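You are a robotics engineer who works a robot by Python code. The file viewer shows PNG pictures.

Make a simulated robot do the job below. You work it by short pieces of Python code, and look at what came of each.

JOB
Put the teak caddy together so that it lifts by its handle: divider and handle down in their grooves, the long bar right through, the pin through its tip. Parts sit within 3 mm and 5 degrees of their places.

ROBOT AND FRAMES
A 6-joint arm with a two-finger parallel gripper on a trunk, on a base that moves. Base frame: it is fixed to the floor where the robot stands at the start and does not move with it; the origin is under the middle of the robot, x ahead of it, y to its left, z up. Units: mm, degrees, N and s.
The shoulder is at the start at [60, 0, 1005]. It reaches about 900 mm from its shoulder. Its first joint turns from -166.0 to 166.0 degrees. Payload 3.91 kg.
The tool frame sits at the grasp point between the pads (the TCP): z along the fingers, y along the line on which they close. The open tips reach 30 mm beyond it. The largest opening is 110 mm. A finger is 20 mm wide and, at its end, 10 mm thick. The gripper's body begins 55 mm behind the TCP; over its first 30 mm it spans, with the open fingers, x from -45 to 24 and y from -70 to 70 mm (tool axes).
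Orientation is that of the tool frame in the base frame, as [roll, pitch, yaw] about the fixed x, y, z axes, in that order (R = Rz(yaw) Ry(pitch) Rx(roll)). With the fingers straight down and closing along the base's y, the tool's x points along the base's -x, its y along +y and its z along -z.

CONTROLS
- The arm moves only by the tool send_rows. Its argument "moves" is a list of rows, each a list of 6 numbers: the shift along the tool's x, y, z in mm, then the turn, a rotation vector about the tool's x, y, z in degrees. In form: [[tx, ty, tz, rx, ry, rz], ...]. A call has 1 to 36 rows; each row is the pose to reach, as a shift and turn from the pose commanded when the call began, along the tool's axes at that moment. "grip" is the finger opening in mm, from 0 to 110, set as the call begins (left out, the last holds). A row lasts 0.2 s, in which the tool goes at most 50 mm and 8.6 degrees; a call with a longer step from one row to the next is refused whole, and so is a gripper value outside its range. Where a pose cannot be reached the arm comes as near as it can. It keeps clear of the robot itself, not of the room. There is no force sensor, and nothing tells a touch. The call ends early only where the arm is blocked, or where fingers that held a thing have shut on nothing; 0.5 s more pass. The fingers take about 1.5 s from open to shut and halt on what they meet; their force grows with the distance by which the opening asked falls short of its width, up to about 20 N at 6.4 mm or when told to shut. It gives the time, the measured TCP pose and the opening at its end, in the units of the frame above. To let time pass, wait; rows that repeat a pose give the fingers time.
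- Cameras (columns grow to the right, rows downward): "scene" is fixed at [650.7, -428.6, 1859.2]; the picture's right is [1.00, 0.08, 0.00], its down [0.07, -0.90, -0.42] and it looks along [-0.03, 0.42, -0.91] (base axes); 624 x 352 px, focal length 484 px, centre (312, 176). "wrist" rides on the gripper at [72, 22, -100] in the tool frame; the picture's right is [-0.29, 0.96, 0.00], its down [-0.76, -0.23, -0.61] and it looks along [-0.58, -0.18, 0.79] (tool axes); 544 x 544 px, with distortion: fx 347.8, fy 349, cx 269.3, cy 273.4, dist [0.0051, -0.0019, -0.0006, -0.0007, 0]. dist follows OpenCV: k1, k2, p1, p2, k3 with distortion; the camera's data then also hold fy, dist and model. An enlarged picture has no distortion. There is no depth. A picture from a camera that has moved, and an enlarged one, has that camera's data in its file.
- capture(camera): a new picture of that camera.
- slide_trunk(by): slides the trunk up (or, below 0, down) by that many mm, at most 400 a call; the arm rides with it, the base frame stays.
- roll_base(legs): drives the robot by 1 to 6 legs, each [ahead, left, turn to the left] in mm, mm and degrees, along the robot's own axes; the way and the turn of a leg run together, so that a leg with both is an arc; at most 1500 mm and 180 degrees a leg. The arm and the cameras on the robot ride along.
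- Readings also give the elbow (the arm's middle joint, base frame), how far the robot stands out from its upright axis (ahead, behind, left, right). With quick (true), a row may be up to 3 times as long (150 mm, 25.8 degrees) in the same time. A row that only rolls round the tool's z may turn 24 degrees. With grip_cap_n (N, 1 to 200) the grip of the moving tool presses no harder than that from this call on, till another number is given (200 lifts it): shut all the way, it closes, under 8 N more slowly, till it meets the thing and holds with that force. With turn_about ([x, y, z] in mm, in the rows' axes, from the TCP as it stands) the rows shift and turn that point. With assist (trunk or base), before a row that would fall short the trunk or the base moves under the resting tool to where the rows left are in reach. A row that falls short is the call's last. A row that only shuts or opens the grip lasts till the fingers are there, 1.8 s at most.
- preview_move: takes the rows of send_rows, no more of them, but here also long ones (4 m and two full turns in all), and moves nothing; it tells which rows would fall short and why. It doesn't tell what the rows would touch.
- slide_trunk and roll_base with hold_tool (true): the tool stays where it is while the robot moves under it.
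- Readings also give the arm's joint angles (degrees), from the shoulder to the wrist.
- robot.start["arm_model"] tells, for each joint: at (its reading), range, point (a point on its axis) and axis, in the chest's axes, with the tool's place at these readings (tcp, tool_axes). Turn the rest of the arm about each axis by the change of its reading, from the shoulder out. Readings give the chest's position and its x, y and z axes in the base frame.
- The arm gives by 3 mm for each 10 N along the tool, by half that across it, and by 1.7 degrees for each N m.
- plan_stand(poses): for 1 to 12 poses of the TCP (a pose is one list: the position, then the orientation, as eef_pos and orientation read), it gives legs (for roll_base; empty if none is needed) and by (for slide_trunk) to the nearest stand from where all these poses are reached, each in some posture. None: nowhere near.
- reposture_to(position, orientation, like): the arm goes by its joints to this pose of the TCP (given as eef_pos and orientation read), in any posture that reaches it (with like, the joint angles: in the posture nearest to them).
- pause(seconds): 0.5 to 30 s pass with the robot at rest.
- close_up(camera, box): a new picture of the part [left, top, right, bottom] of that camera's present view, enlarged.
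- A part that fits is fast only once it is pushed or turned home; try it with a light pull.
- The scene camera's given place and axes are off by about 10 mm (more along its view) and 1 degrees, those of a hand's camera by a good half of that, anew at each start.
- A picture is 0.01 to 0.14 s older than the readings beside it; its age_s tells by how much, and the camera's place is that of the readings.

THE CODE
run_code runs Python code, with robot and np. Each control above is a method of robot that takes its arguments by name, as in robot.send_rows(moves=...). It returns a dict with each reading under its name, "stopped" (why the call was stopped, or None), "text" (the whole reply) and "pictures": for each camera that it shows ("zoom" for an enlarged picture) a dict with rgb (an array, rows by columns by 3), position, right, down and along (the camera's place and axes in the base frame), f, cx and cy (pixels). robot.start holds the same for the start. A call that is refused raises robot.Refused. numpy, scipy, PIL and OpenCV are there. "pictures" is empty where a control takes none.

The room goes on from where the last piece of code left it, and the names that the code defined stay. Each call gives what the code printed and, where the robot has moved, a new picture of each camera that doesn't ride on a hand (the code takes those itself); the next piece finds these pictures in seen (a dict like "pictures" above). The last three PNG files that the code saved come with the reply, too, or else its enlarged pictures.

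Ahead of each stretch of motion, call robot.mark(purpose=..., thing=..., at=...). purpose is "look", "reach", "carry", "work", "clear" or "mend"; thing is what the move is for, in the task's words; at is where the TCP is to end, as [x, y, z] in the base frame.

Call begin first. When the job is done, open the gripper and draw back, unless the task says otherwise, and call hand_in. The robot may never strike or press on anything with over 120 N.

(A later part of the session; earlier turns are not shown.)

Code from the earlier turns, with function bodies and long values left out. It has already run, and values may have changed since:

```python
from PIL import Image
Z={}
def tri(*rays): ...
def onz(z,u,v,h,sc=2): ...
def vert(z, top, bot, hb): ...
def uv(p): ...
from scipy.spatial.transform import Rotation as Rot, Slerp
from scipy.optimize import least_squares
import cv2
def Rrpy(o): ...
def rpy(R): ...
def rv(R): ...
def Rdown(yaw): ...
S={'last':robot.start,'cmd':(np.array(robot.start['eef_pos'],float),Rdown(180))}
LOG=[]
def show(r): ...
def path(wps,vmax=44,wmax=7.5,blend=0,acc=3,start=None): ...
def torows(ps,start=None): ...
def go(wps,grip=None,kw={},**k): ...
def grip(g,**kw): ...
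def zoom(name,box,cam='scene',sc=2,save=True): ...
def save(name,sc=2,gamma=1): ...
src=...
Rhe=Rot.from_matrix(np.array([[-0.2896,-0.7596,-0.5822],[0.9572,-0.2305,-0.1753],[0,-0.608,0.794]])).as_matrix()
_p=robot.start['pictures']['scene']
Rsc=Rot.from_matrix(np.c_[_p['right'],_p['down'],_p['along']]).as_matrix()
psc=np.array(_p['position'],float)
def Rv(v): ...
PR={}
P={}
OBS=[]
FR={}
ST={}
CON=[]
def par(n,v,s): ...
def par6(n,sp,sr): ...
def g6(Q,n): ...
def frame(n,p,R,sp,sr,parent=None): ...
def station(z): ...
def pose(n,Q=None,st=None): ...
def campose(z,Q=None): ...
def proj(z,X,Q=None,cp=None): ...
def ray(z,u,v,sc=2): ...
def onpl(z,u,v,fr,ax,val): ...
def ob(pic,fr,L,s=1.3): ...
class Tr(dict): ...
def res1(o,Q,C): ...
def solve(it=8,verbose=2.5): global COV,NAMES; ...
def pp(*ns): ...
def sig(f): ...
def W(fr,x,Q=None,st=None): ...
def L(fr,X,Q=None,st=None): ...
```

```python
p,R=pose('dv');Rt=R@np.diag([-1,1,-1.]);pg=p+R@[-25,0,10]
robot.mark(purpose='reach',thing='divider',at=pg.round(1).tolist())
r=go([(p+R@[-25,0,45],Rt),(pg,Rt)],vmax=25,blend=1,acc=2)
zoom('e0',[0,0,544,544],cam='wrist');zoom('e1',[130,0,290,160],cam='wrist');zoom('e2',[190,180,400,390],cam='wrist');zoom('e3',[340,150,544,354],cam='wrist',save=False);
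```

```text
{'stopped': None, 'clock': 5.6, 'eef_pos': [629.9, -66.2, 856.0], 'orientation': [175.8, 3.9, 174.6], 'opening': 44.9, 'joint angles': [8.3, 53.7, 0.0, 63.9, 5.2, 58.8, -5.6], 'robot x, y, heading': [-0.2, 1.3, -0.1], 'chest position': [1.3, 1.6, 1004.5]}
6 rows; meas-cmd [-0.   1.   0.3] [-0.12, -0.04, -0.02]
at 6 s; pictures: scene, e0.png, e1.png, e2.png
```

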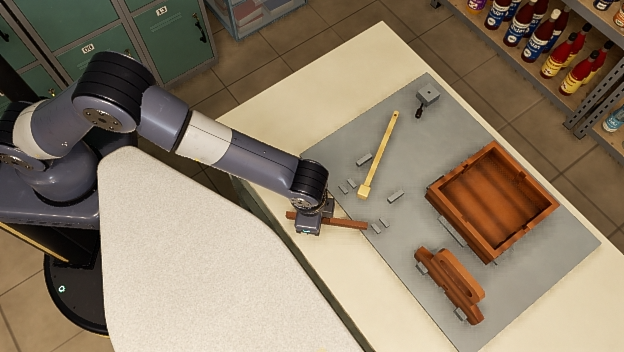

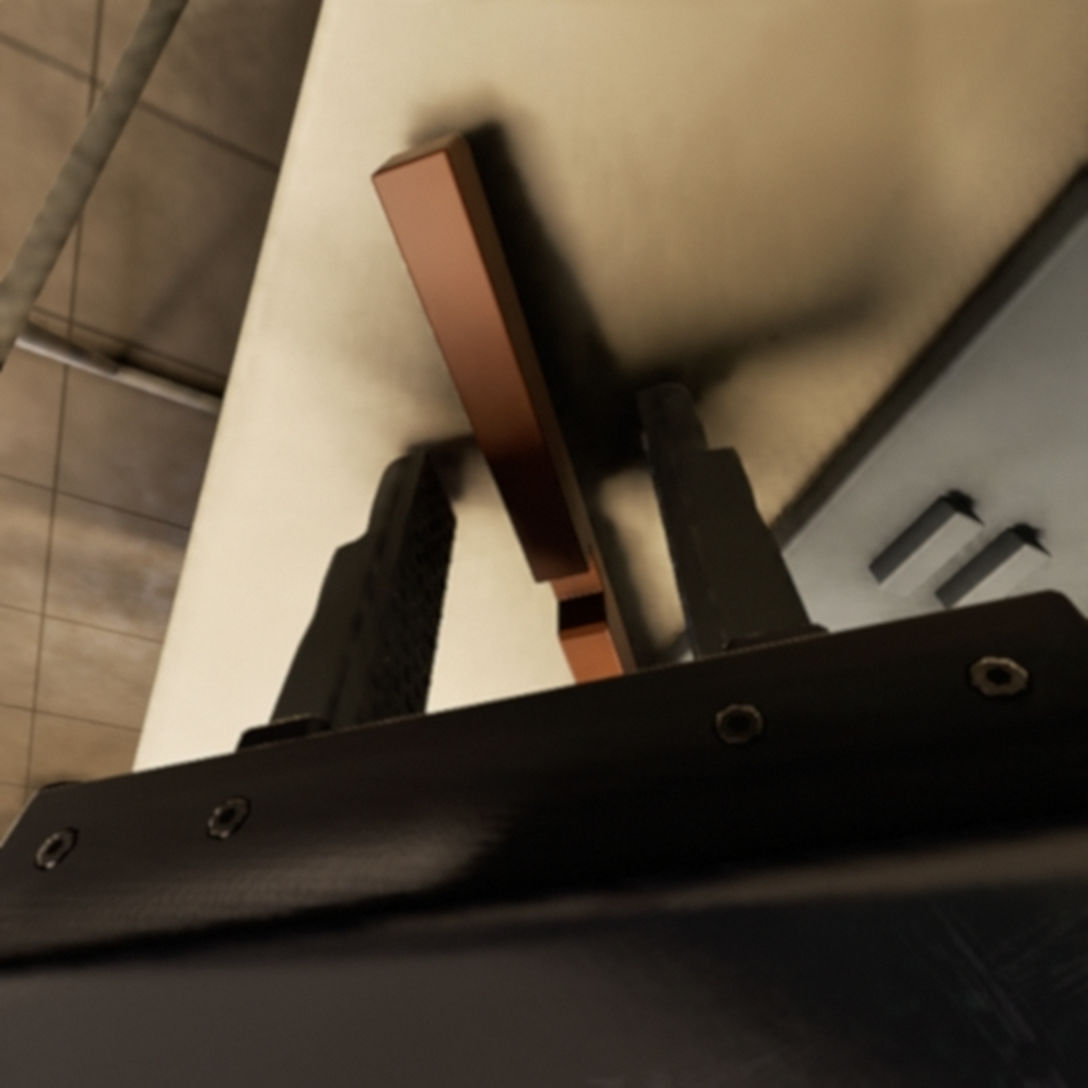

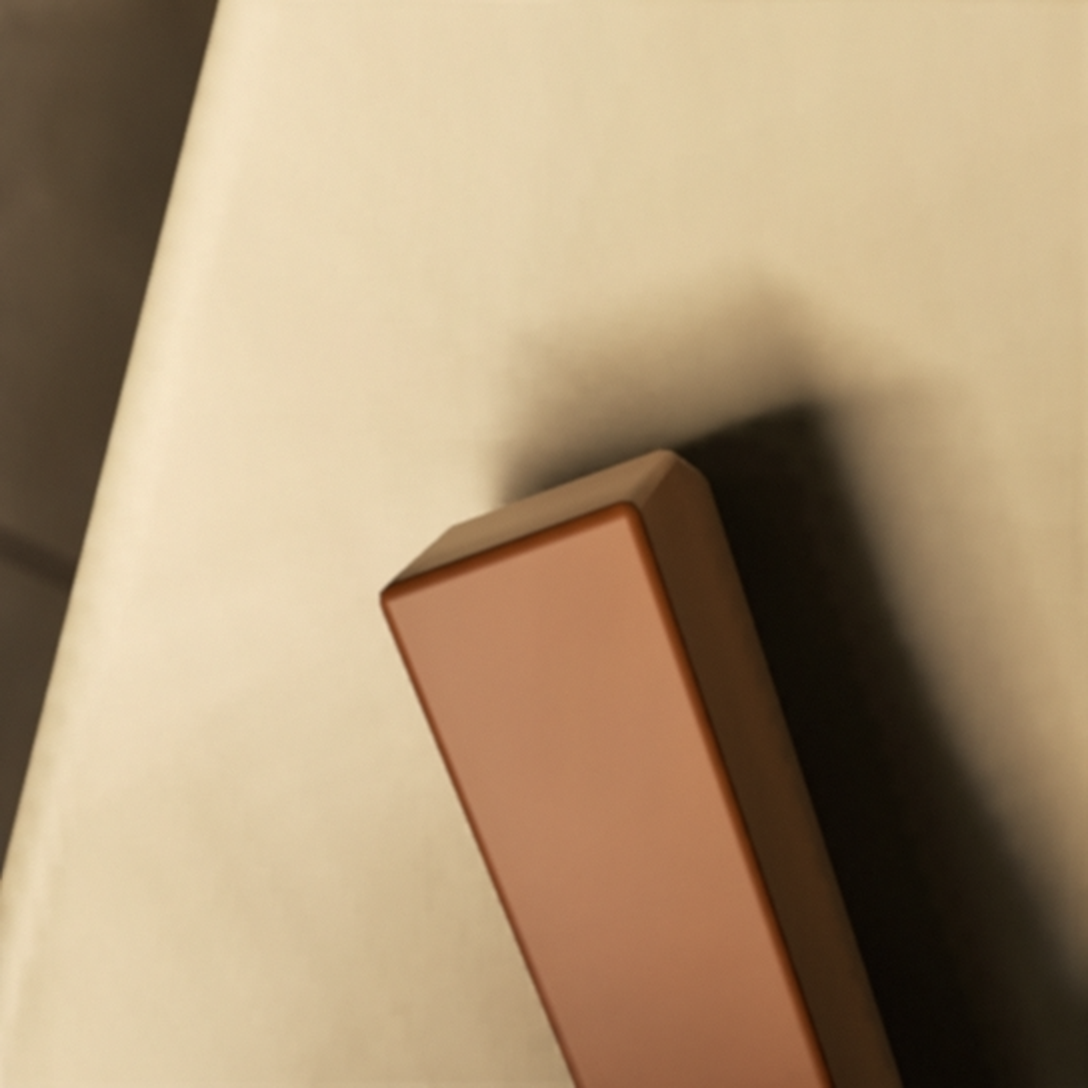

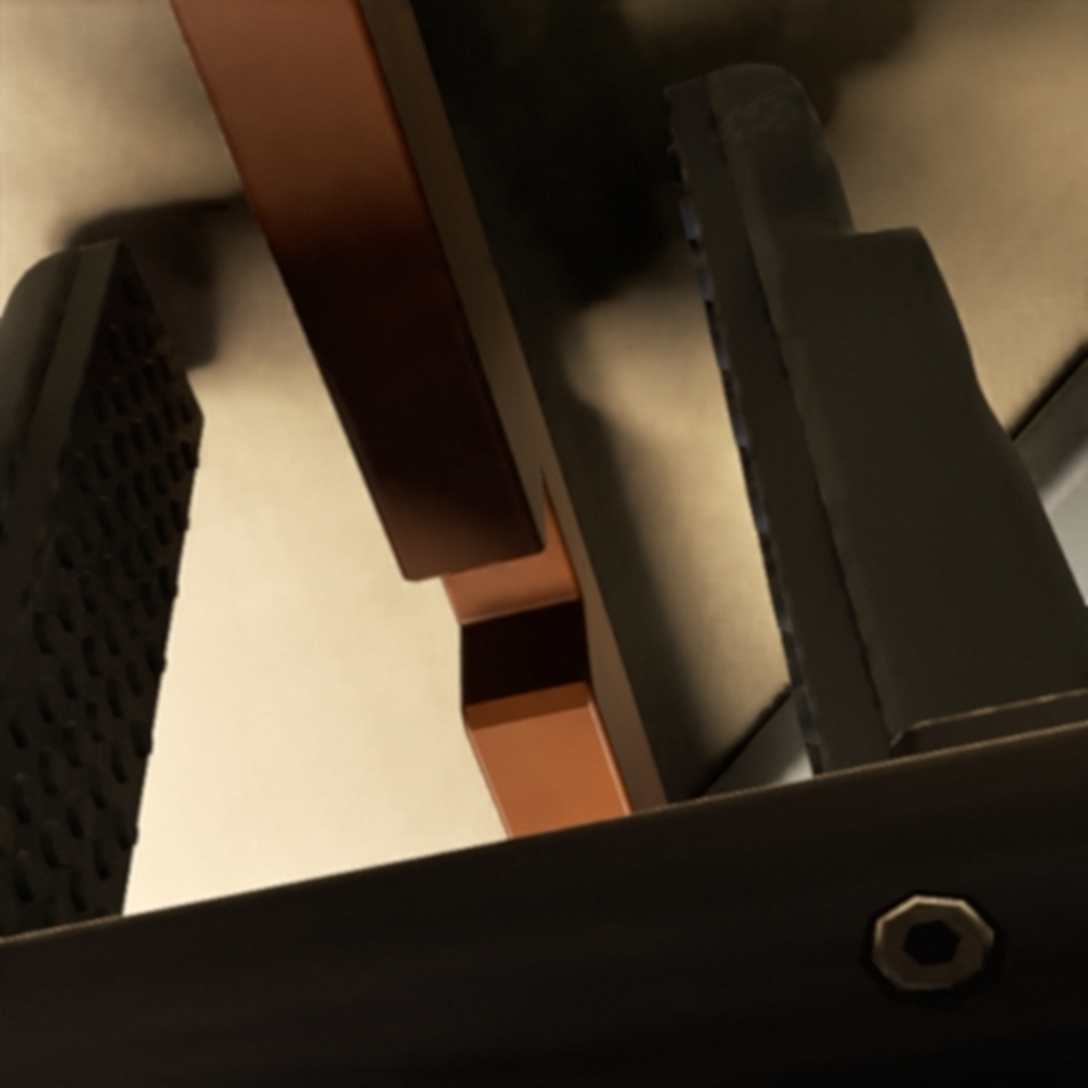

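```python
par('dc',3,3)
ob('e1','dv',[(377,594,'-dl,-dw,0'),(637,497,'-dl,dw,0'),(898,1080,'-dl,dw,-dh,dl,dw,-dh'),(453,526,'-dl,-dw,-dh+dc'),(672,446,'-dl,dw,-dh+dc'),(574,1080,'-dl,-dw,0,dl,-dw,0')],3)
ob('e2','dv',[(407,582,'-n1,-dw,0'),(545,551,'-n1,dw,0'),(470,728,'n1,-dw,0'),(592,703,'n1,dw,0'),(581,598,'n2,dw,-nd'),(461,625,'n2,-dw,-nd')],2.5)
ob('e0','mat',[(955,508,'a0,av1,ah'),(984,524,'a1,av1,ah'),(882,585,'a0,av0,ah'),(1025,542,'b0,av1,ah'),(1052,557,'b1,av1,ah')],1.5)
solve();pp('sc');pp('he');pp('M','psi','cad','fw','ft','fe','dl','dw','dh','dc')
def rel(a,b,Q=None,st=None):
    pa,Ra=pose(a,Q,st);pb,Rb=pose(b,Q,st);return np.r_[Ra.T@(pb-pa),rpy(Ra.T@Rb)]
print(sig(lambda Q:rel('dv','st2',Q)))
```

```text
rms 0.92 n 129
  out d3 mat [556. 190.] a0,av1,ah [3.3 4.3]
sc_p0 7.43(3.20); sc_r0 -0.11(0.10); sc_p1 5.72(2.01); sc_r1 -0.29(0.17); sc_p2 20.91(4.47); sc_r2 -0.18(0.14)
he_p0 -0.22(0.34); he_r0 -0.15(0.14); he_p1 -1.23(0.50); he_r1 -0.31(0.12); he_p2 -3.22(0.82); he_r2 -0.06(0.11)
M 829.74(1.33); psi 41.01(0.17); cad_p0 -17.65(2.67); cad_r0 0.00(0.00); cad_p1 -6.71(1.96); cad_r1 0.00(0.00); cad_p2 0.00(0.00); cad_r2 -0.02(0.09); fw 9.72(0.12); ft 29.95(0.49); fe 0.61(0.19); dl 89.60(0.41); dw 5.74(0.04); dh 23.83(0.54); dc 6.64(0.83)
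([-25.63, 0.44, 9.81, -179.86, -0.17, 179.91], [0.61, 0.19, 0.95, 0.26, 0.21, 0.12])
at 6 s; pictures: none, as the robot has not moved
```

```python
def uvz(p): return L('mat',p)+[0,0,P['M']]
def Wm(u,v,z): return W('mat',[u,v,z])
def Rm(phi): return Rdown(phi+P['psi'])
for n,q in dict(shelf1=(1135,255),shelf3=(870,16),lock1=(437,122),lock2=(325,188),lock3=(250,228),crate=(476,84),crate2=(612,8)).items():print(n,uvz(onz('all',*q,0)))
for n,q in dict(tc1=(415,249),tc2=(765,42),tedge=(748,703),tedge2=(1247,512)).items(): print(n,uvz(onz('all',*q,819)))
for n,q in dict(m1=(599,312),m2=(854,145),m3=(1203,486)).items(): print(n,uvz(onz('all',*q,P['M'])))
print('bar',onpl('bar',627,100,'mat',2,10),onpl('bar',421,593,'mat',2,22),'pin',onpl('pin',573,367,'mat',2,5),onpl('pin',512,530,'mat',2,8))
print('handle',onpl('handle',522,368,'mat',2,0),onpl('handle',560,412,'mat',2,0),onpl('handle',775,667,'mat',2,0))
ps=[(761,-638,45,90),(550,-745,105,90),(555,-472,35,31),(761,-325,60,-90),(781,-663,110,0)]
r=robot.plan_stand(poses=[Wm(*q[:3]).round(1).tolist()+rpy(Rm(q[3])).round(1).tolist() for q in ps]);print(r['text'])
if r['legs']:print(uvz(np.array(r['legs'][0][:2]+[0])))
```

```text
shelf1 [1756.2 -537.9   -0. ]
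shelf3 [1755.5  317.5    0. ]
lock1 [714.5 679.3  -0. ]
lock2 [411.5 671.9  -0. ]
lock3 [224.9 677.    0. ]
crate [849.5 720.2   0. ]
crate2 [1253.8  720.9    0. ]
tc1 [ 370.4 -106.7  819. ]
tc2 [ 923.9 -108.7  819. ]
tedge [ 365.9 -752.7  819. ]
tedge2 [ 921.5 -920.2  819. ]
m1 [ 498.1 -315.   829.7]
m2 [ 898.8 -313.4  829.7]
m3 [ 899.2 -871.9  829.7]
bar [ 746.3 -366.6   10. ] [ 557.6 -478.6   22. ] pin [ 826.  -377.2    5. ] [ 788.1 -400.3    8. ]
handle [ 553.9 -735.4    0. ] [ 554.1 -749.9    0. ] [ 554.1 -830.4    0. ]
legs: None
by: None
at 6 s; pictures: scene
```

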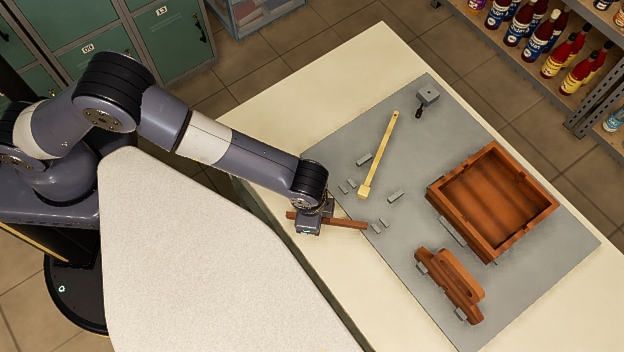

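```python
am=robot.start['arm_model']
def fk(q):
    R=np.eye(3);t=np.zeros(3)
    for i in range(7):
        a=np.array(am['axis'][i],float)
        if not a.any():continue
        Ri=Rv(a/np.linalg.norm(a)*(q[i]-am['at'][i]));c=np.array(am['point'][i]);t=t+R@(c-Ri@c);R=R@Ri
    return t+R@np.array(am['tcp']),R@np.array(am['tool_axes']).T
for c,r in LOG:
    p,R=fk(r['joint angles']);print(p+r['chest position'],r['eef_pos'],c[0],rpy(R),r['orientation'])
def ik(p,R,base,hd,q0=None,cz=1004.6):
    B=Rv([0,0,hd]);pl=B.T@(p-np.array([base[0],base[1],cz]));Rl=B.T@R
    j1=-np.degrees(np.arctan2(pl[1],pl[0]-60));j7=(-j1-(np.degrees(np.arctan2(Rl[1,0],Rl[0,0]))-180)+180)%360-180
    q0=q0 if q0 is not None else [j1,45,0,60,0,75,j7]
    s=least_squares(lambda q:np.r_[fk(q)[0]-pl,5*rv(fk(q)[1]@Rl.T),q[2]],q0);return s.x,round(float(np.abs(s.fun).max()),2)
B=Wm(1255,-620,0)
for q in ps+[(550,-745,175,90),(555,-472,120,31),(761,-550,60,-90)]:print(q,*ik(Wm(*q[:3]),Rm(q[3]),B,221))
for q in ps:
    r=robot.plan_stand(poses=[Wm(*q[:3]).round(1).tolist()+rpy(Rm(q[3])).round(1).tolist()]);print(q,r['legs'],r['by'],uvz(np.array(r['legs'][0][:2]+[0])) if r['legs'] else '')
```

```text
[629.2 -60.9 936.2] [628.9, -62.4, 935.3] [629. -62. 935.] [-179.8    0.1  175.2] [-179.8, 0.1, 175.1]
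[630.3 -65.5 858.1] [629.9, -66.2, 856.0] [629.9 -67.2 855.7] [175.7   3.9 174.6] [175.8, 3.9, 174.6]
(761, -638, 45, 90) [ -2.4  36.6  -0.   92.6  -0.   50.9 -87.6] 0.0
(550, -745, 105, 90) [-11.   66.5   0.   24.8  -0.   88.7 -79. ] 0.0
(555, -472, 35, 31) [ 13.   69.9   0.   30.2  -0.   79.9 -44. ] 0.0
(761, -325, 60, -90) [34.2 46.1  0.  71.8 -0.  62.1 55.8] 0.0
(781, -663, 110, 0) [-6.  27.6  0.  92.9 -0.  59.5  6. ] 0.0
(550, -745, 175, 90) [-11.   66.3   0.   13.3  -0.  100.4 -79. ] 0.0
(555, -472, 120, 31) [ 13.   66.1   0.   23.1  -0.   90.8 -44. ] 0.0
(761, -550, 60, -90) [ 9.1 35.5 -0.  90.9 -0.  53.6 80.9] 0.0
(761, -638, 45, 90) [[1200.0, 525.0, 0.0], [0.0, 0.0, -15.0]] 0.0 [1250.  -391.4    0. ]
(550, -745, 105, 90) None None 
(555, -472, 35, 31) [[75.0, 0.0, 0.0]] -100.0 [ 56.6 -49.2   0. ]
(761, -325, 60, -90) [[300.0, 600.0, 0.0]] 0.0 [620.1 255.9   0. ]
(781, -663, 110, 0) [[1200.0, 525.0, 0.0]] 100.0 [1250.  -391.4    0. ]
at 6 s; pictures: scene
```

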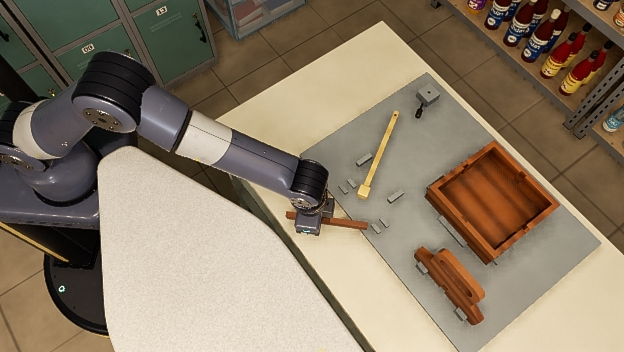

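```python
r=grip(0)
robot.mark(purpose='carry',thing='divider',at=Wm(761,-638,42).round(1).tolist())
p0,R0=S['cmd']
r=go([(p0+[0,0,60],R0),([483,-110,1010],Rdown(270))],blend=1.0)
zoom('f0',[0,0,544,544],cam='wrist',save=False);zoom('f1',[130,0,290,160],cam='wrist');zoom('f2',[190,180,400,390],cam='wrist');
```

```text
{'stopped': None, 'clock': 6.3, 'eef_pos': [629.7, -65.8, 856.0], 'orientation': [175.8, 3.8, 174.6], 'opening': 11.6, 'joint angles': [8.2, 53.7, 0.0, 63.9, 5.1, 58.9, -5.5], 'robot x, y, heading': [-0.2, 1.3, -0.1], 'chest position': [1.3, 1.7, 1004.5]}
{'stopped': None, 'clock': 11.0, 'eef_pos': [482.4, -111.1, 1010.7], 'orientation': [-179.8, 0.1, -90.1], 'opening': 11.5, 'joint angles': [14.7, 24.7, 0.0, 83.1, 0.0, 72.1, -104.6], 'robot x, y, heading': [-0.2, 1.3, -0.1], 'chest position': [0.9, 1.6, 1004.5]}
18 rows; meas-cmd [-0.6 -1.1  0.7] [0.1, -0.2, -0.1]
at 11 s; pictures: scene, f1.png, f2.png
```

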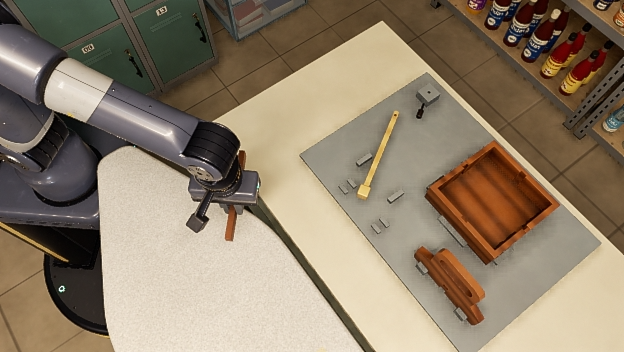

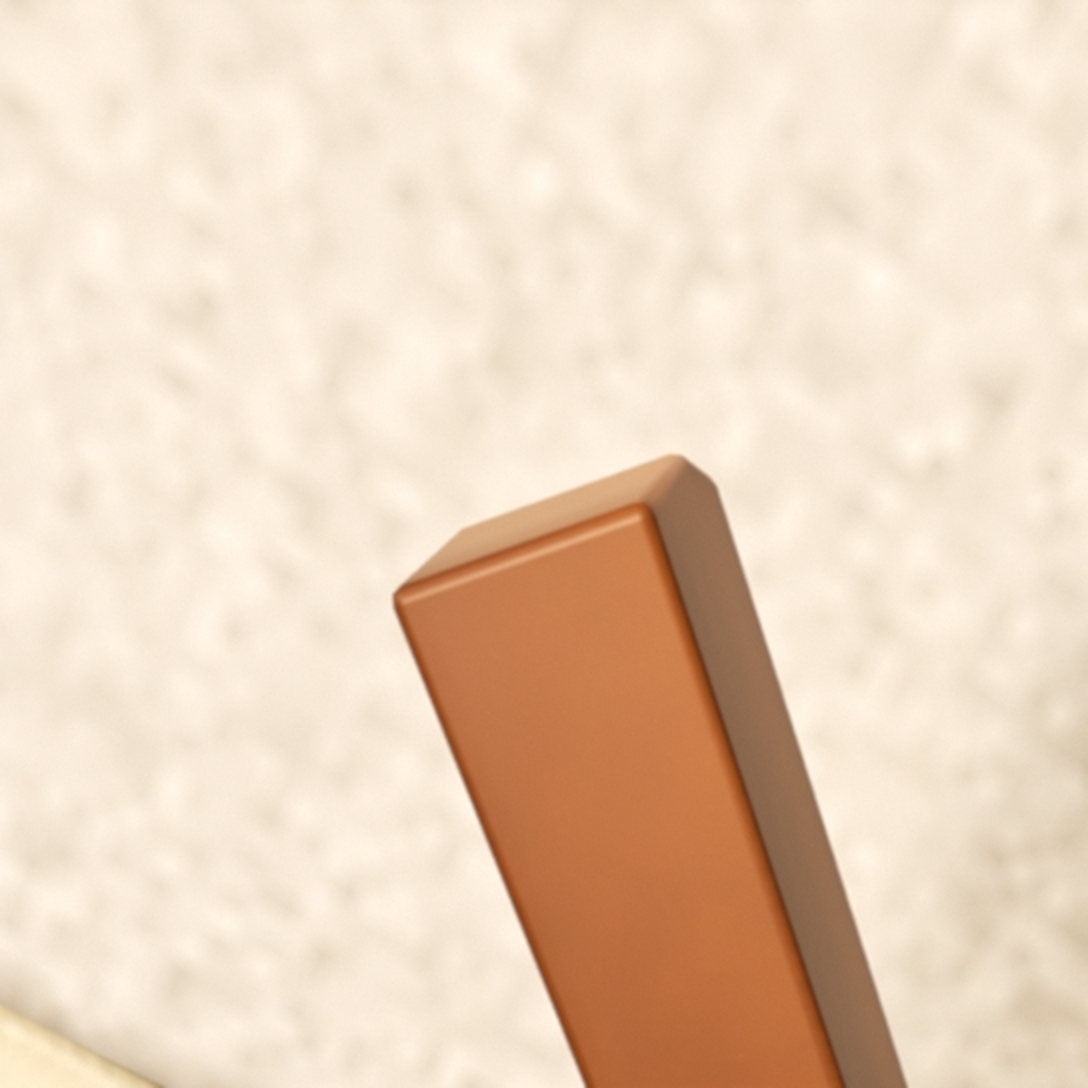

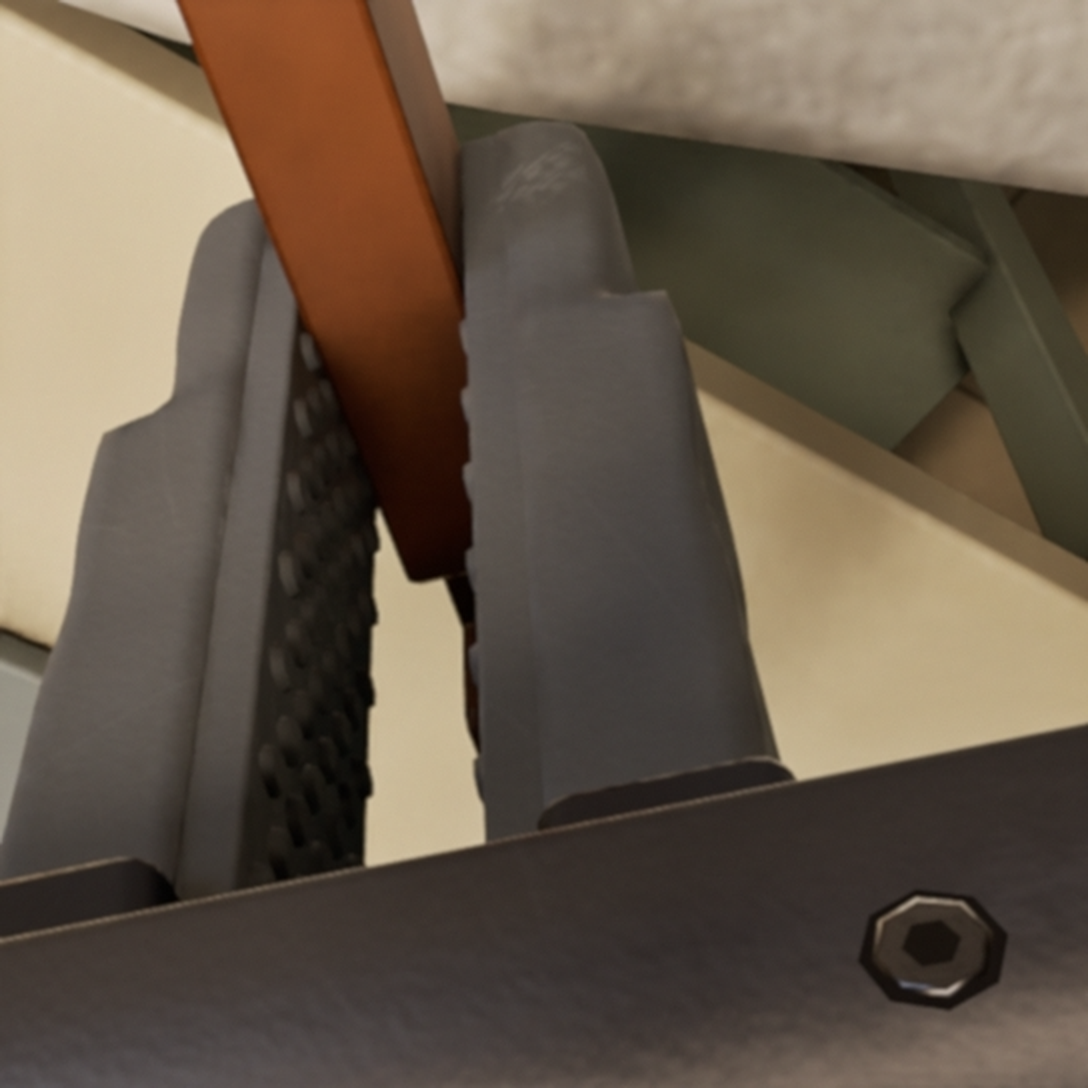

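```python
zoom('fs',[150,145,330,247]);
def basepose():
    x,y,h=S['last']['robot x, y, heading'];q=uvz(np.array([x,y,0.]));return q[0],q[1],h-P['psi']
def twist(a,b):
    t=np.radians(b[2]-a[2]);h=np.radians(a[2])+t/2;d=np.array(b[:2])-a[:2];k=(t/2)/np.sin(t/2) if abs(t)>1e-6 else 1
    return [round(float(k*(d[0]*np.cos(h)+d[1]*np.sin(h))),1),round(float(k*(-d[0]*np.sin(h)+d[1]*np.cos(h))),1),round(float(b[2]-a[2]),1)]
def after(r):
    S['last']=r;S['cmd']=(np.array(r['eef_pos'],float),Rrpy(r['orientation']));LOG.append((S['cmd'],r));show(r)
    if r['stopped']:print(r['text'])
leg=twist(basepose(),(130,272,-90));print(leg)
r=robot.roll_base(legs=[leg]);after(r);print(basepose(),r['stands out'])
```

```text
[-199.1, 236.9, -48.9]
{'stopped': None, 'clock': 13.7, 'eef_pos': [153.2, -146.1, 1012.6], 'orientation': [-179.9, 0.0, -139.0], 'opening': 11.5, 'joint angles': [14.6, 24.7, 0.0, 83.1, 0.0, 72.1, -104.5], 'robot x, y, heading': [-80.9, 283.9, -48.8], 'chest position': [-80.9, 287.7, 1004.8]}
(np.float64(125.26570281001493), np.float64(267.30604875219905), np.float64(-89.81426374096195)) [539.0, 296.0, 296.0, 296.0]
at 14 s; pictures: scene, fs.png
```

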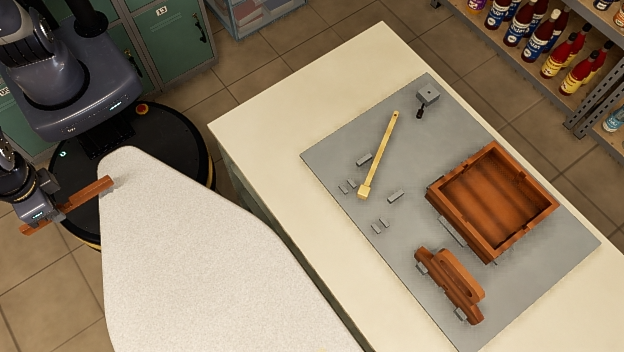

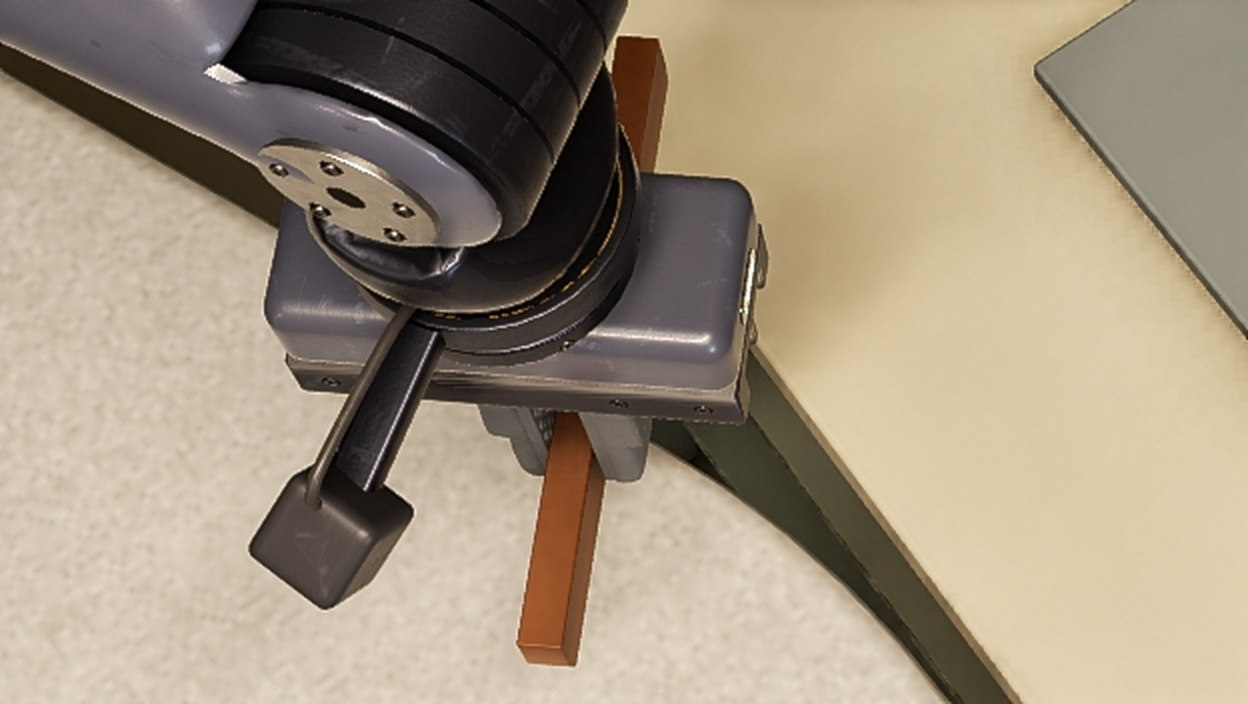

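```python
zoom('gs',[0,160,140,239]);
a=basepose();b=(900,277,-90);c=(1285,-110,-180)
r=robot.roll_base(legs=[twist(a,b),twist(b,c)]);after(r);print(basepose())
zoom('h0',[0,0,544,544],cam='wrist');
```

```text
{'stopped': None, 'clock': 21.7, 'eef_pos': [607.5, 531.8, 1012.0], 'orientation': [-179.8, 0.1, 131.3], 'opening': 11.5, 'joint angles': [14.6, 24.7, 0.0, 83.1, 0.0, 72.1, -104.5], 'robot x, y, heading': [1035.5, 770.8, -138.5], 'chest position': [1040.0, 767.3, 1002.9]}
(np.float64(1287.1677278082461), np.float64(-97.9394225475963), np.float64(-179.51426374096195))
at 22 s; pictures: scene, gs.png, h0.png
```

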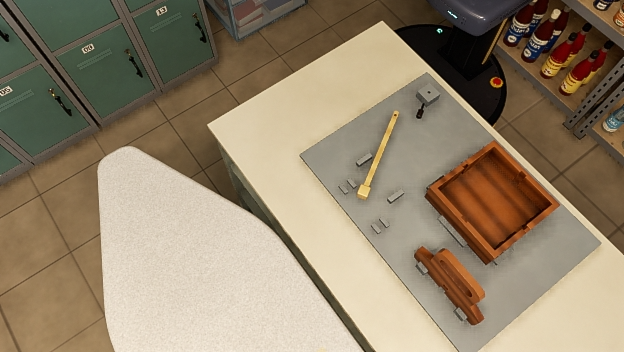

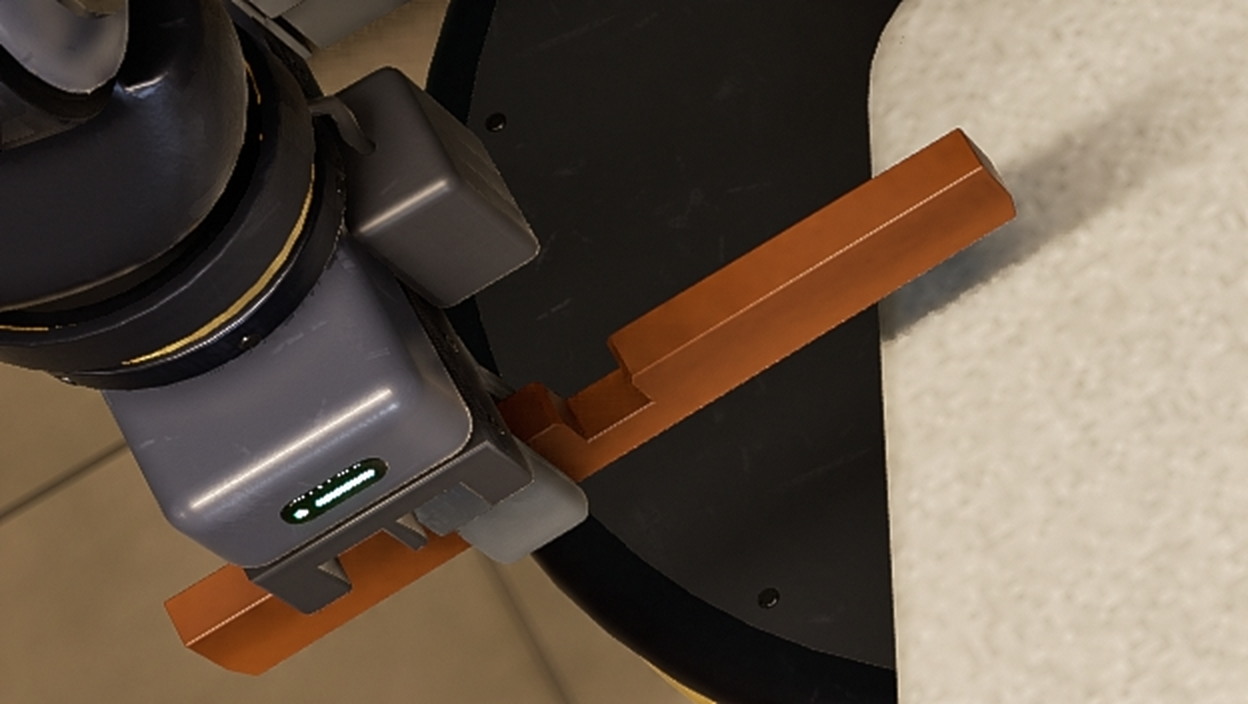

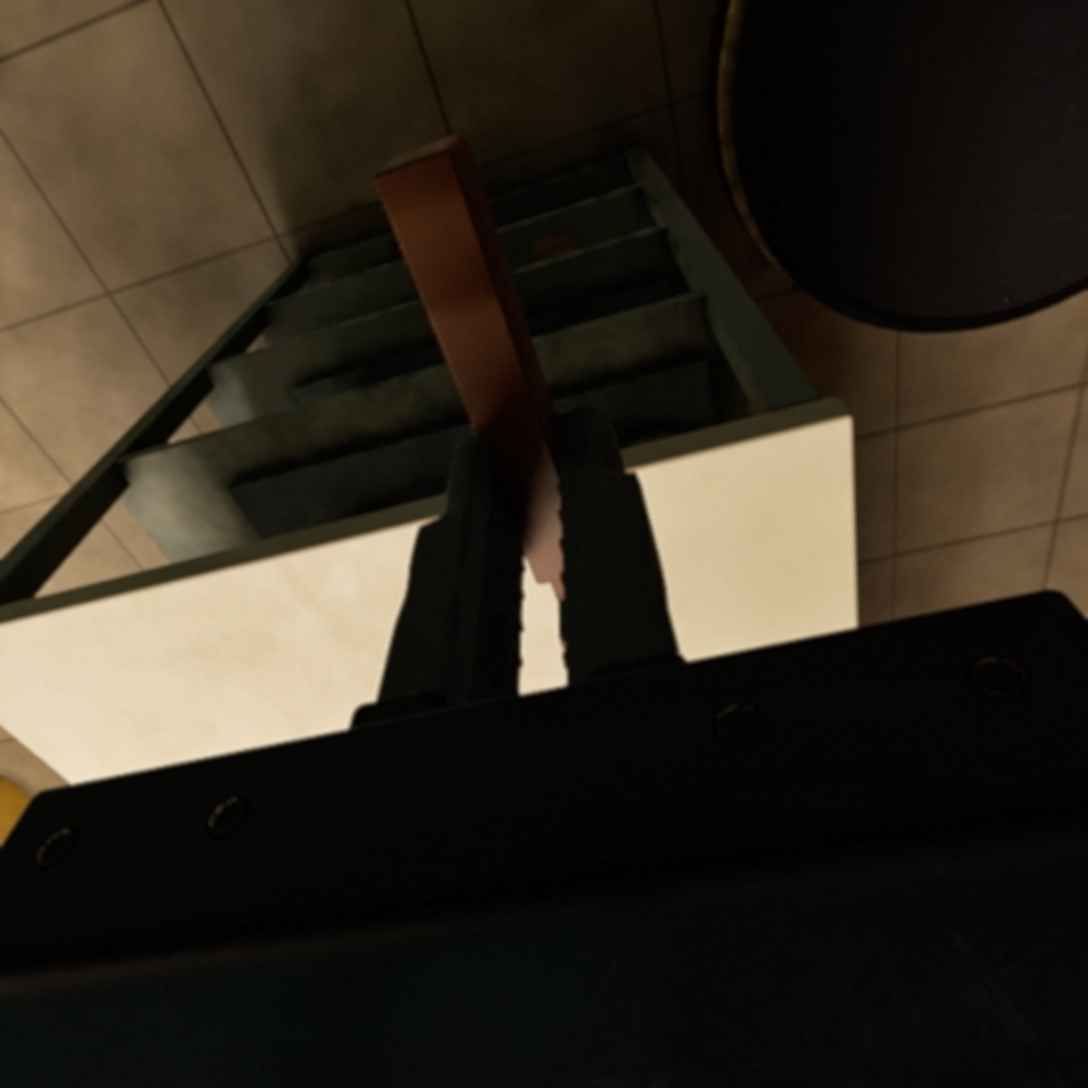

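```python
c=uvz(onz('h0',853,415,819));print(c,uvz(onz('h0',643,147,0)))
assert c[0]<932
r=robot.roll_base(legs=[twist(basepose(),(1252,-615,-180))]);after(r);print(basepose(),uvz(S['cmd'][0]))
zoom('i0',[0,0,544,544],cam='wrist');
```

```text
[ 925.3 -107.8  819. ] [ 919.  -111.7    0. ]
{'stopped': None, 'clock': 24.8, 'eef_pos': [915.9, 121.6, 1011.0], 'orientation': [-179.9, 0.0, 130.7], 'opening': 11.5, 'joint angles': [14.6, 24.7, 0.0, 83.1, 0.1, 72.1, -104.5], 'robot x, y, heading': [1354.5, 358.9, -139.2], 'chest position': [1352.2, 353.5, 1005.2]}
(np.float64(1257.5598803949597), np.float64(-618.0797741562285), np.float64(-180.21426374096194)) [ 770.9 -509.3 1011. ]
at 25 s; pictures: scene, i0.png
```

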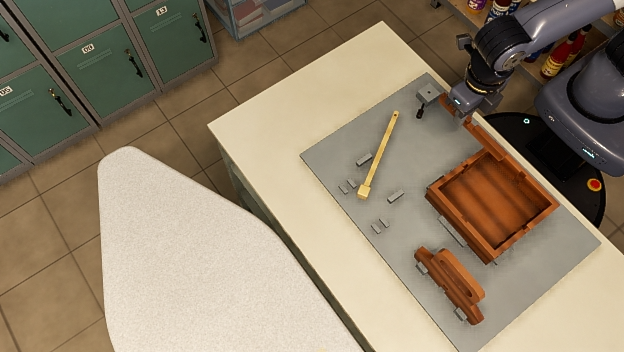

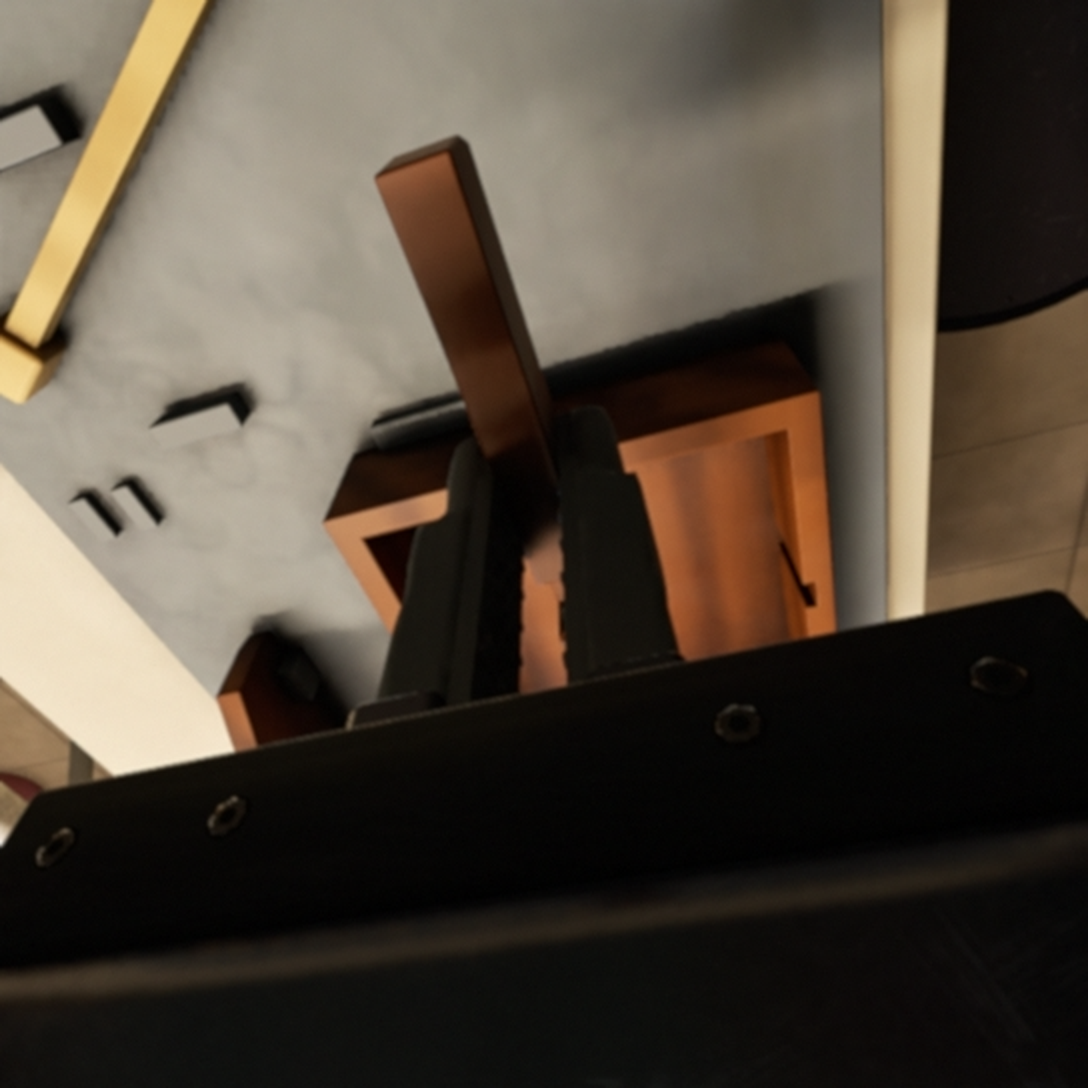

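```python
zoom('i1',[275,150,455,330],cam='wrist');zoom('i2',[20,170,220,370],cam='wrist');zoom('is',[410,85,580,181]);zoom('i3',[0,0,210,210],cam='wrist',save=False);
```

```text
at 25 s; pictures: i1.png, i2.png, is.png
```

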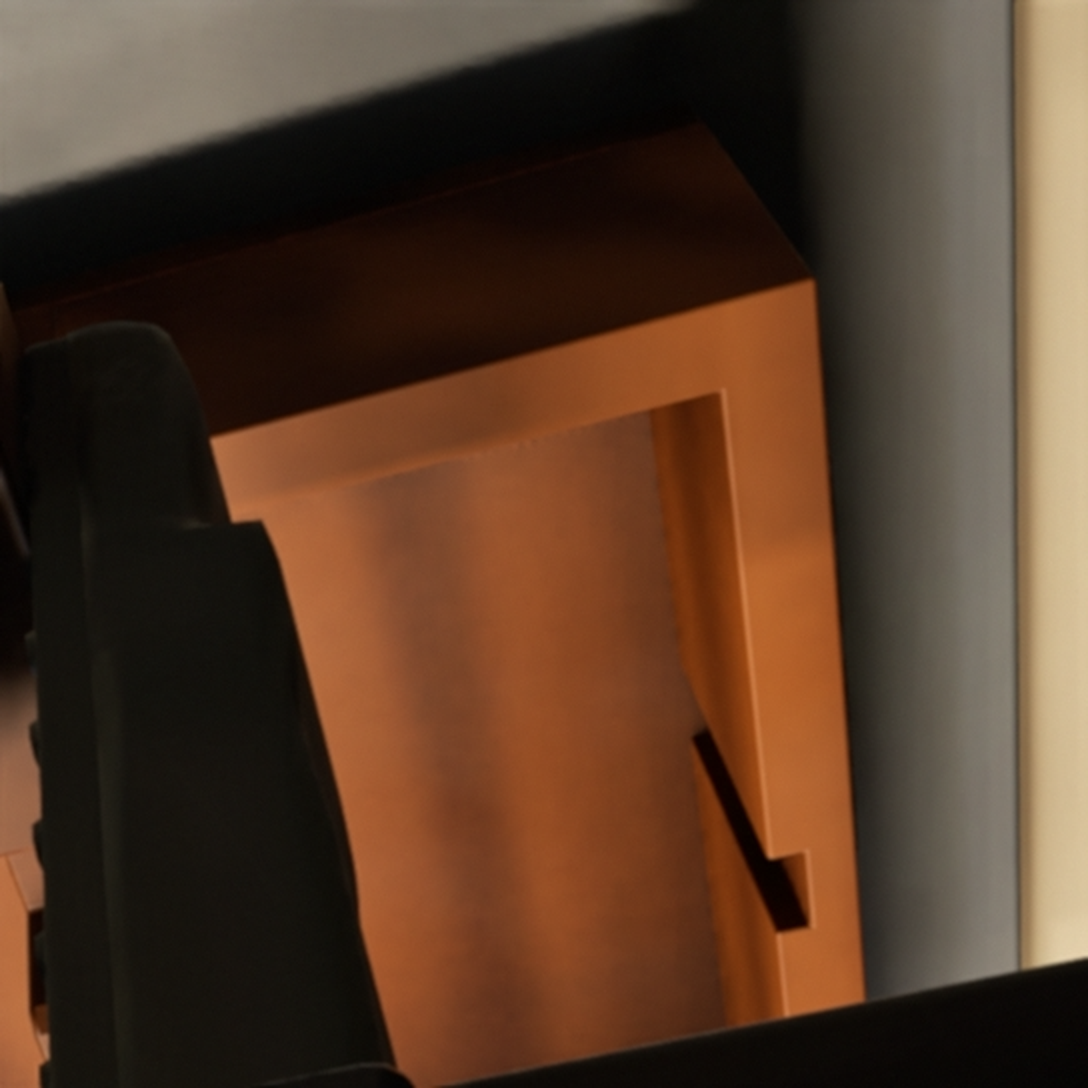

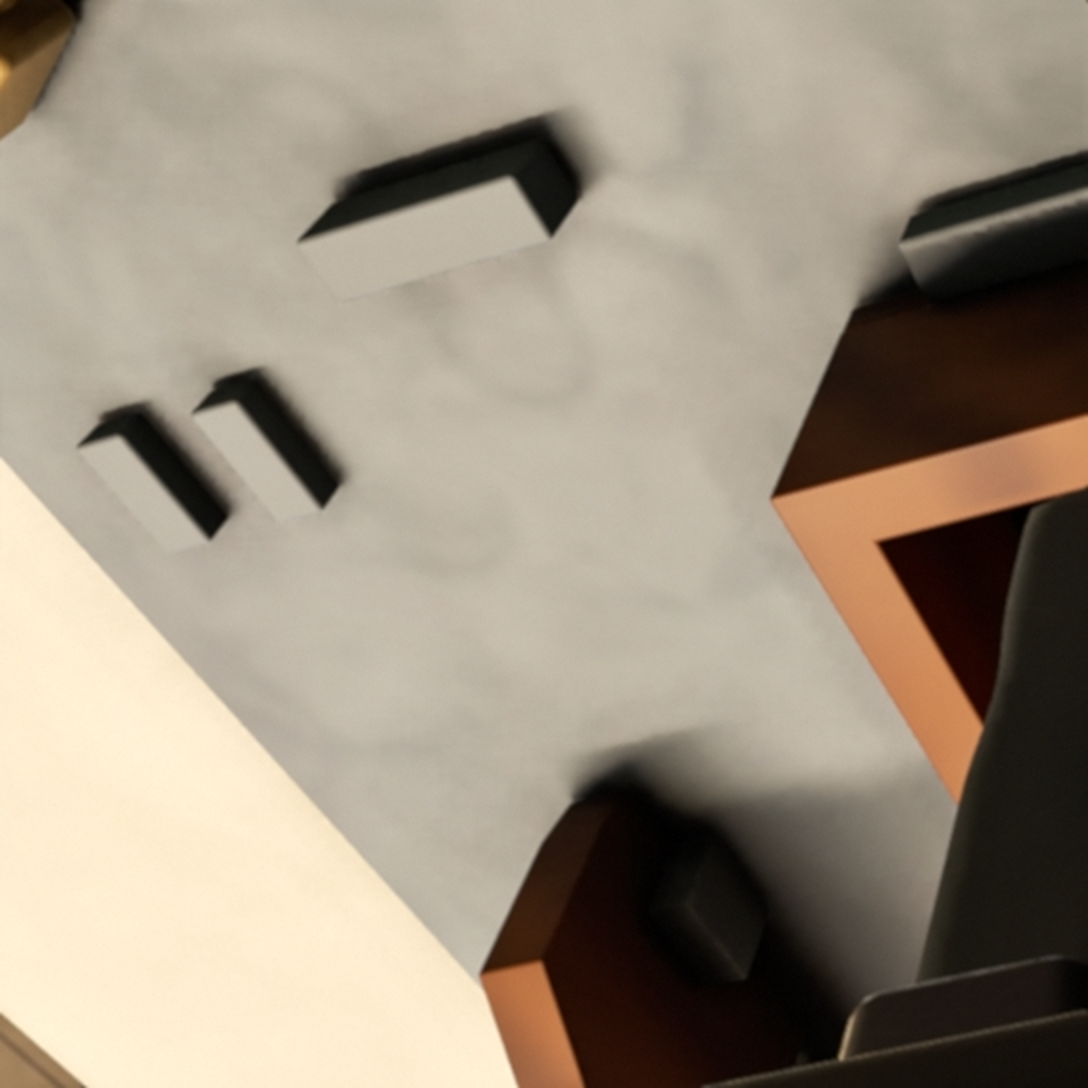

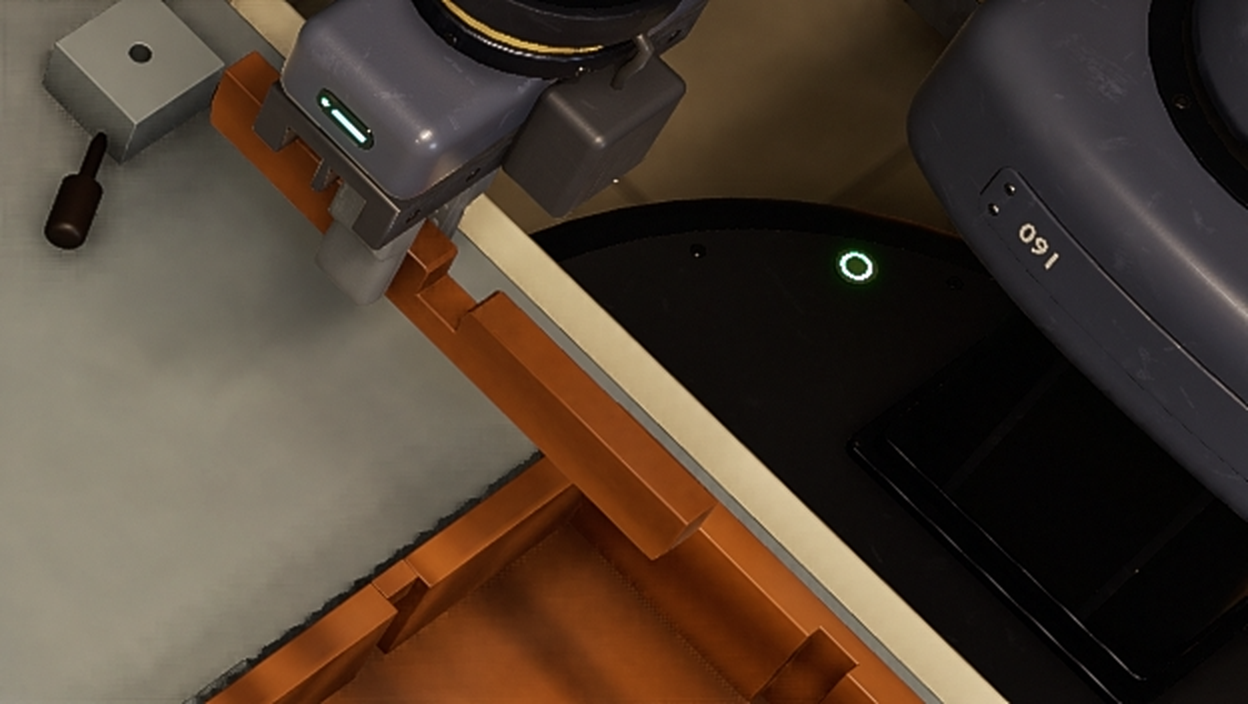

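```python
frame('dvh',[-25.6,0,9.8],np.diag([-1,1,-1.]),[1.5,0.15,1.5],[0.3,1,0.2],'tool')
ob('f1','dvh',[(390,596,'-dl,-dw,0'),(648,499,'-dl,dw,0'),(902,1080,'-dl,dw,-dh,dl,dw,-dh'),(463,529,'-dl,-dw,-dh+dc'),(680,451,'-dl,dw,-dh+dc'),(582,1080,'-dl,-dw,0,dl,-dw,0')],3)
ob('f2','dvh',[(410,584,'-n1,-dw,0'),(179,2,'-dl,-dw,0,dl,-dw,0')],2.5)
ob('fs','dvh',[(517,645,'-dl,dw,0'),(563,646,'-dl,-dw,0'),(617,37,'dl,dw,0'),(659,38,'dl,-dw,0')])
ob('gs','dvh',[(164,603,'-dl,dw,0'),(186,645,'-dl,-dw,0'),(960,128,'dl,dw,0'),(983,167,'dl,-dw,0'),(588,441,'-n2,-dw,-nd'),(653,402,'n2,-dw,-nd'),(258,675,'-dl,-dw,-dh,dl,-dw,-dh'),(1015,215,'-dl,-dw,-dh,dl,-dw,-dh')])
ob('is','dvh',[(224,70,'-dl,-dw,0'),(255,50,'-dl,dw,0'),(686,526,'dl,-dw,0'),(717,501,'dl,dw,0'),(654,560,'-dl,-dw,-dh,dl,-dw,-dh')])
ob('i1','cad',[(815,278,'La,Lb,H'),(723,391,'Ia,Ib,H'),(769,860,'Ia,g2,H'),(806,852,'Ga,g2,H'),(812,927,'Ga,-g2,H'),(777,933,'Ia,-g2,H'),(692,740,'Ia,-g2,F'),(864,995,'La,Lb,H,La,-Lb,H')],2)
ob('i2','cad',[(771,498,'-La,Lb,H'),(876,542,'-Ia,Ib,H'),(956,800,'-La,Lb,H,-La,-Lb,H')],2)
ob('i2','mat',[(297,242,'r0,qv1,rh'),(511,174,'r1,qv1,rh'),(553,239,'r1,qv0,rh'),(341,301,'r0,qv0,rh')],2)
solve();pp('sc');pp('he');pp('M','psi','cad','fw','ft','fe','dl','dw','dh','dc');pp('La','Lb','H','Ia','Ib','F','g1','g2','Ga','Gb');pp('dvh');
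for k in ST:pp('st%d'%k)
```

```text
rms 0.92 n 169
  out c1 cad [631. 428.] -Ia,g2,H [ 1.9 -2.7]
  out d3 mat [556. 190.] a0,av1,ah [3.2 4.1]
sc_p0 5.97(1.28); sc_r0 -0.09(0.07); sc_p1 6.14(1.17); sc_r1 -0.24(0.07); sc_p2 26.23(1.00); sc_r2 -0.09(0.05)
he_p0 -0.14(0.24); he_r0 -0.05(0.11); he_p1 -0.99(0.41); he_r1 -0.34(0.08); he_p2 -2.87(0.61); he_r2 0.00(0.07)
M 830.61(0.77); psi 40.93(0.09); cad_p0 -19.29(1.10); cad_r0 0.00(0.00); cad_p1 -4.48(1.16); cad_r1 0.00(0.00); cad_p2 0.00(0.00); cad_r2 -0.04(0.08); fw 9.66(0.11); ft 29.96(0.47); fe 0.55(0.14); dl 89.04(0.10); dw 5.74(0.03); dh 22.99(0.30); dc 5.83(0.56)
La 96.56(0.14); Lb 96.65(0.11); H 54.97(0.36); Ia 85.23(0.13); Ib 85.21(0.10); F 7.74(0.48); g1 6.63(0.07); g2 7.61(0.07); Ga 90.13(0.16); Gb 90.17(0.14)
dvh_p0 -0.11(0.25); dvh_r0 0.00(0.23); dvh_p1 -0.04(0.11); dvh_r1 -0.49(0.14); dvh_p2 0.47(0.65); dvh_r2 0.01(0.08)
st1_p0 -0.02(0.27); st1_r0 -0.05(0.10); st1_p1 0.12(0.27); st1_r1 -0.05(0.11); st1_p2 -0.01(0.31); st1_r2 0.01(0.07)
st0_p0 -0.15(0.44); st0_r0 -0.05(0.10); st0_p1 0.05(0.42); st0_r1 -0.05(0.09); st0_p2 -0.08(0.44); st0_r2 0.01(0.09)
st2_p0 0.69(0.26); st2_r0 0.05(0.10); st2_p1 -0.23(0.26); st2_r1 0.03(0.11); st2_p2 -0.29(0.32); st2_r2 0.06(0.08)
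st6_p0 0.00(0.45); st6_r0 0.00(0.12); st6_p1 0.00(0.45); st6_r1 0.00(0.12); st6_p2 0.00(0.45); st6_r2 0.00(0.12)
st4_p0 -0.67(0.33); st4_r0 0.00(0.12); st4_p1 0.10(0.32); st4_r1 0.02(0.11); st4_p2 -0.22(0.43); st4_r2 0.03(0.09)
st5_p0 0.30(0.38); st5_r0 0.01(0.12); st5_p1 -0.52(0.39); st5_r1 -0.00(0.11); st5_p2 0.40(0.42); st5_r2 0.02(0.10)
st7_p0 -0.37(0.37); st7_r0 0.02(0.09); st7_p1 0.36(0.39); st7_r1 0.04(0.09); st7_p2 0.12(0.36); st7_r2 -0.01(0.07)
at 25 s; pictures: none, as the robot has not moved
```

```python
def toolfor(held,p,R,fr='cad'):
    a,B=pose(fr);pw=a+B@np.array(p,float);Rw=B@R;ph,Rh=pose(held);Rt=Rw@Rh.T;return pw-Rt@ph,Rt
Rdv=Rv([0,0,-90])
t=toolfor('dvh',[-8,68,P['H']+P['dh']+28],Rdv);print(uvz(t[0]),rpy(t[1]))
r=go([t],vmax=35)
zoom('j0',[0,0,544,544],cam='wrist');zoom('j1',[225,120,345,240],cam='wrist');save('j1',gamma=0.6)
```

```text
[ 751.8 -567.1  946.1] [-180.    -0.5  130.9]
{'stopped': None, 'clock': 26.3, 'eef_pos': [941.3, 62.2, 946.4], 'orientation': [179.8, -0.3, 130.8], 'opening': 11.5, 'joint angles': [6.4, 30.7, 0.0, 86.7, -0.2, 62.6, -96.3], 'robot x, y, heading': [1354.4, 359.0, -139.2], 'chest position': [1352.2, 353.2, 1005.2]}
6 rows; meas-cmd [ 1.8 -1.9  0.3] [-0.01, -0.28, -0.08]
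at 26 s; pictures: scene, j0.png, j1.png
```

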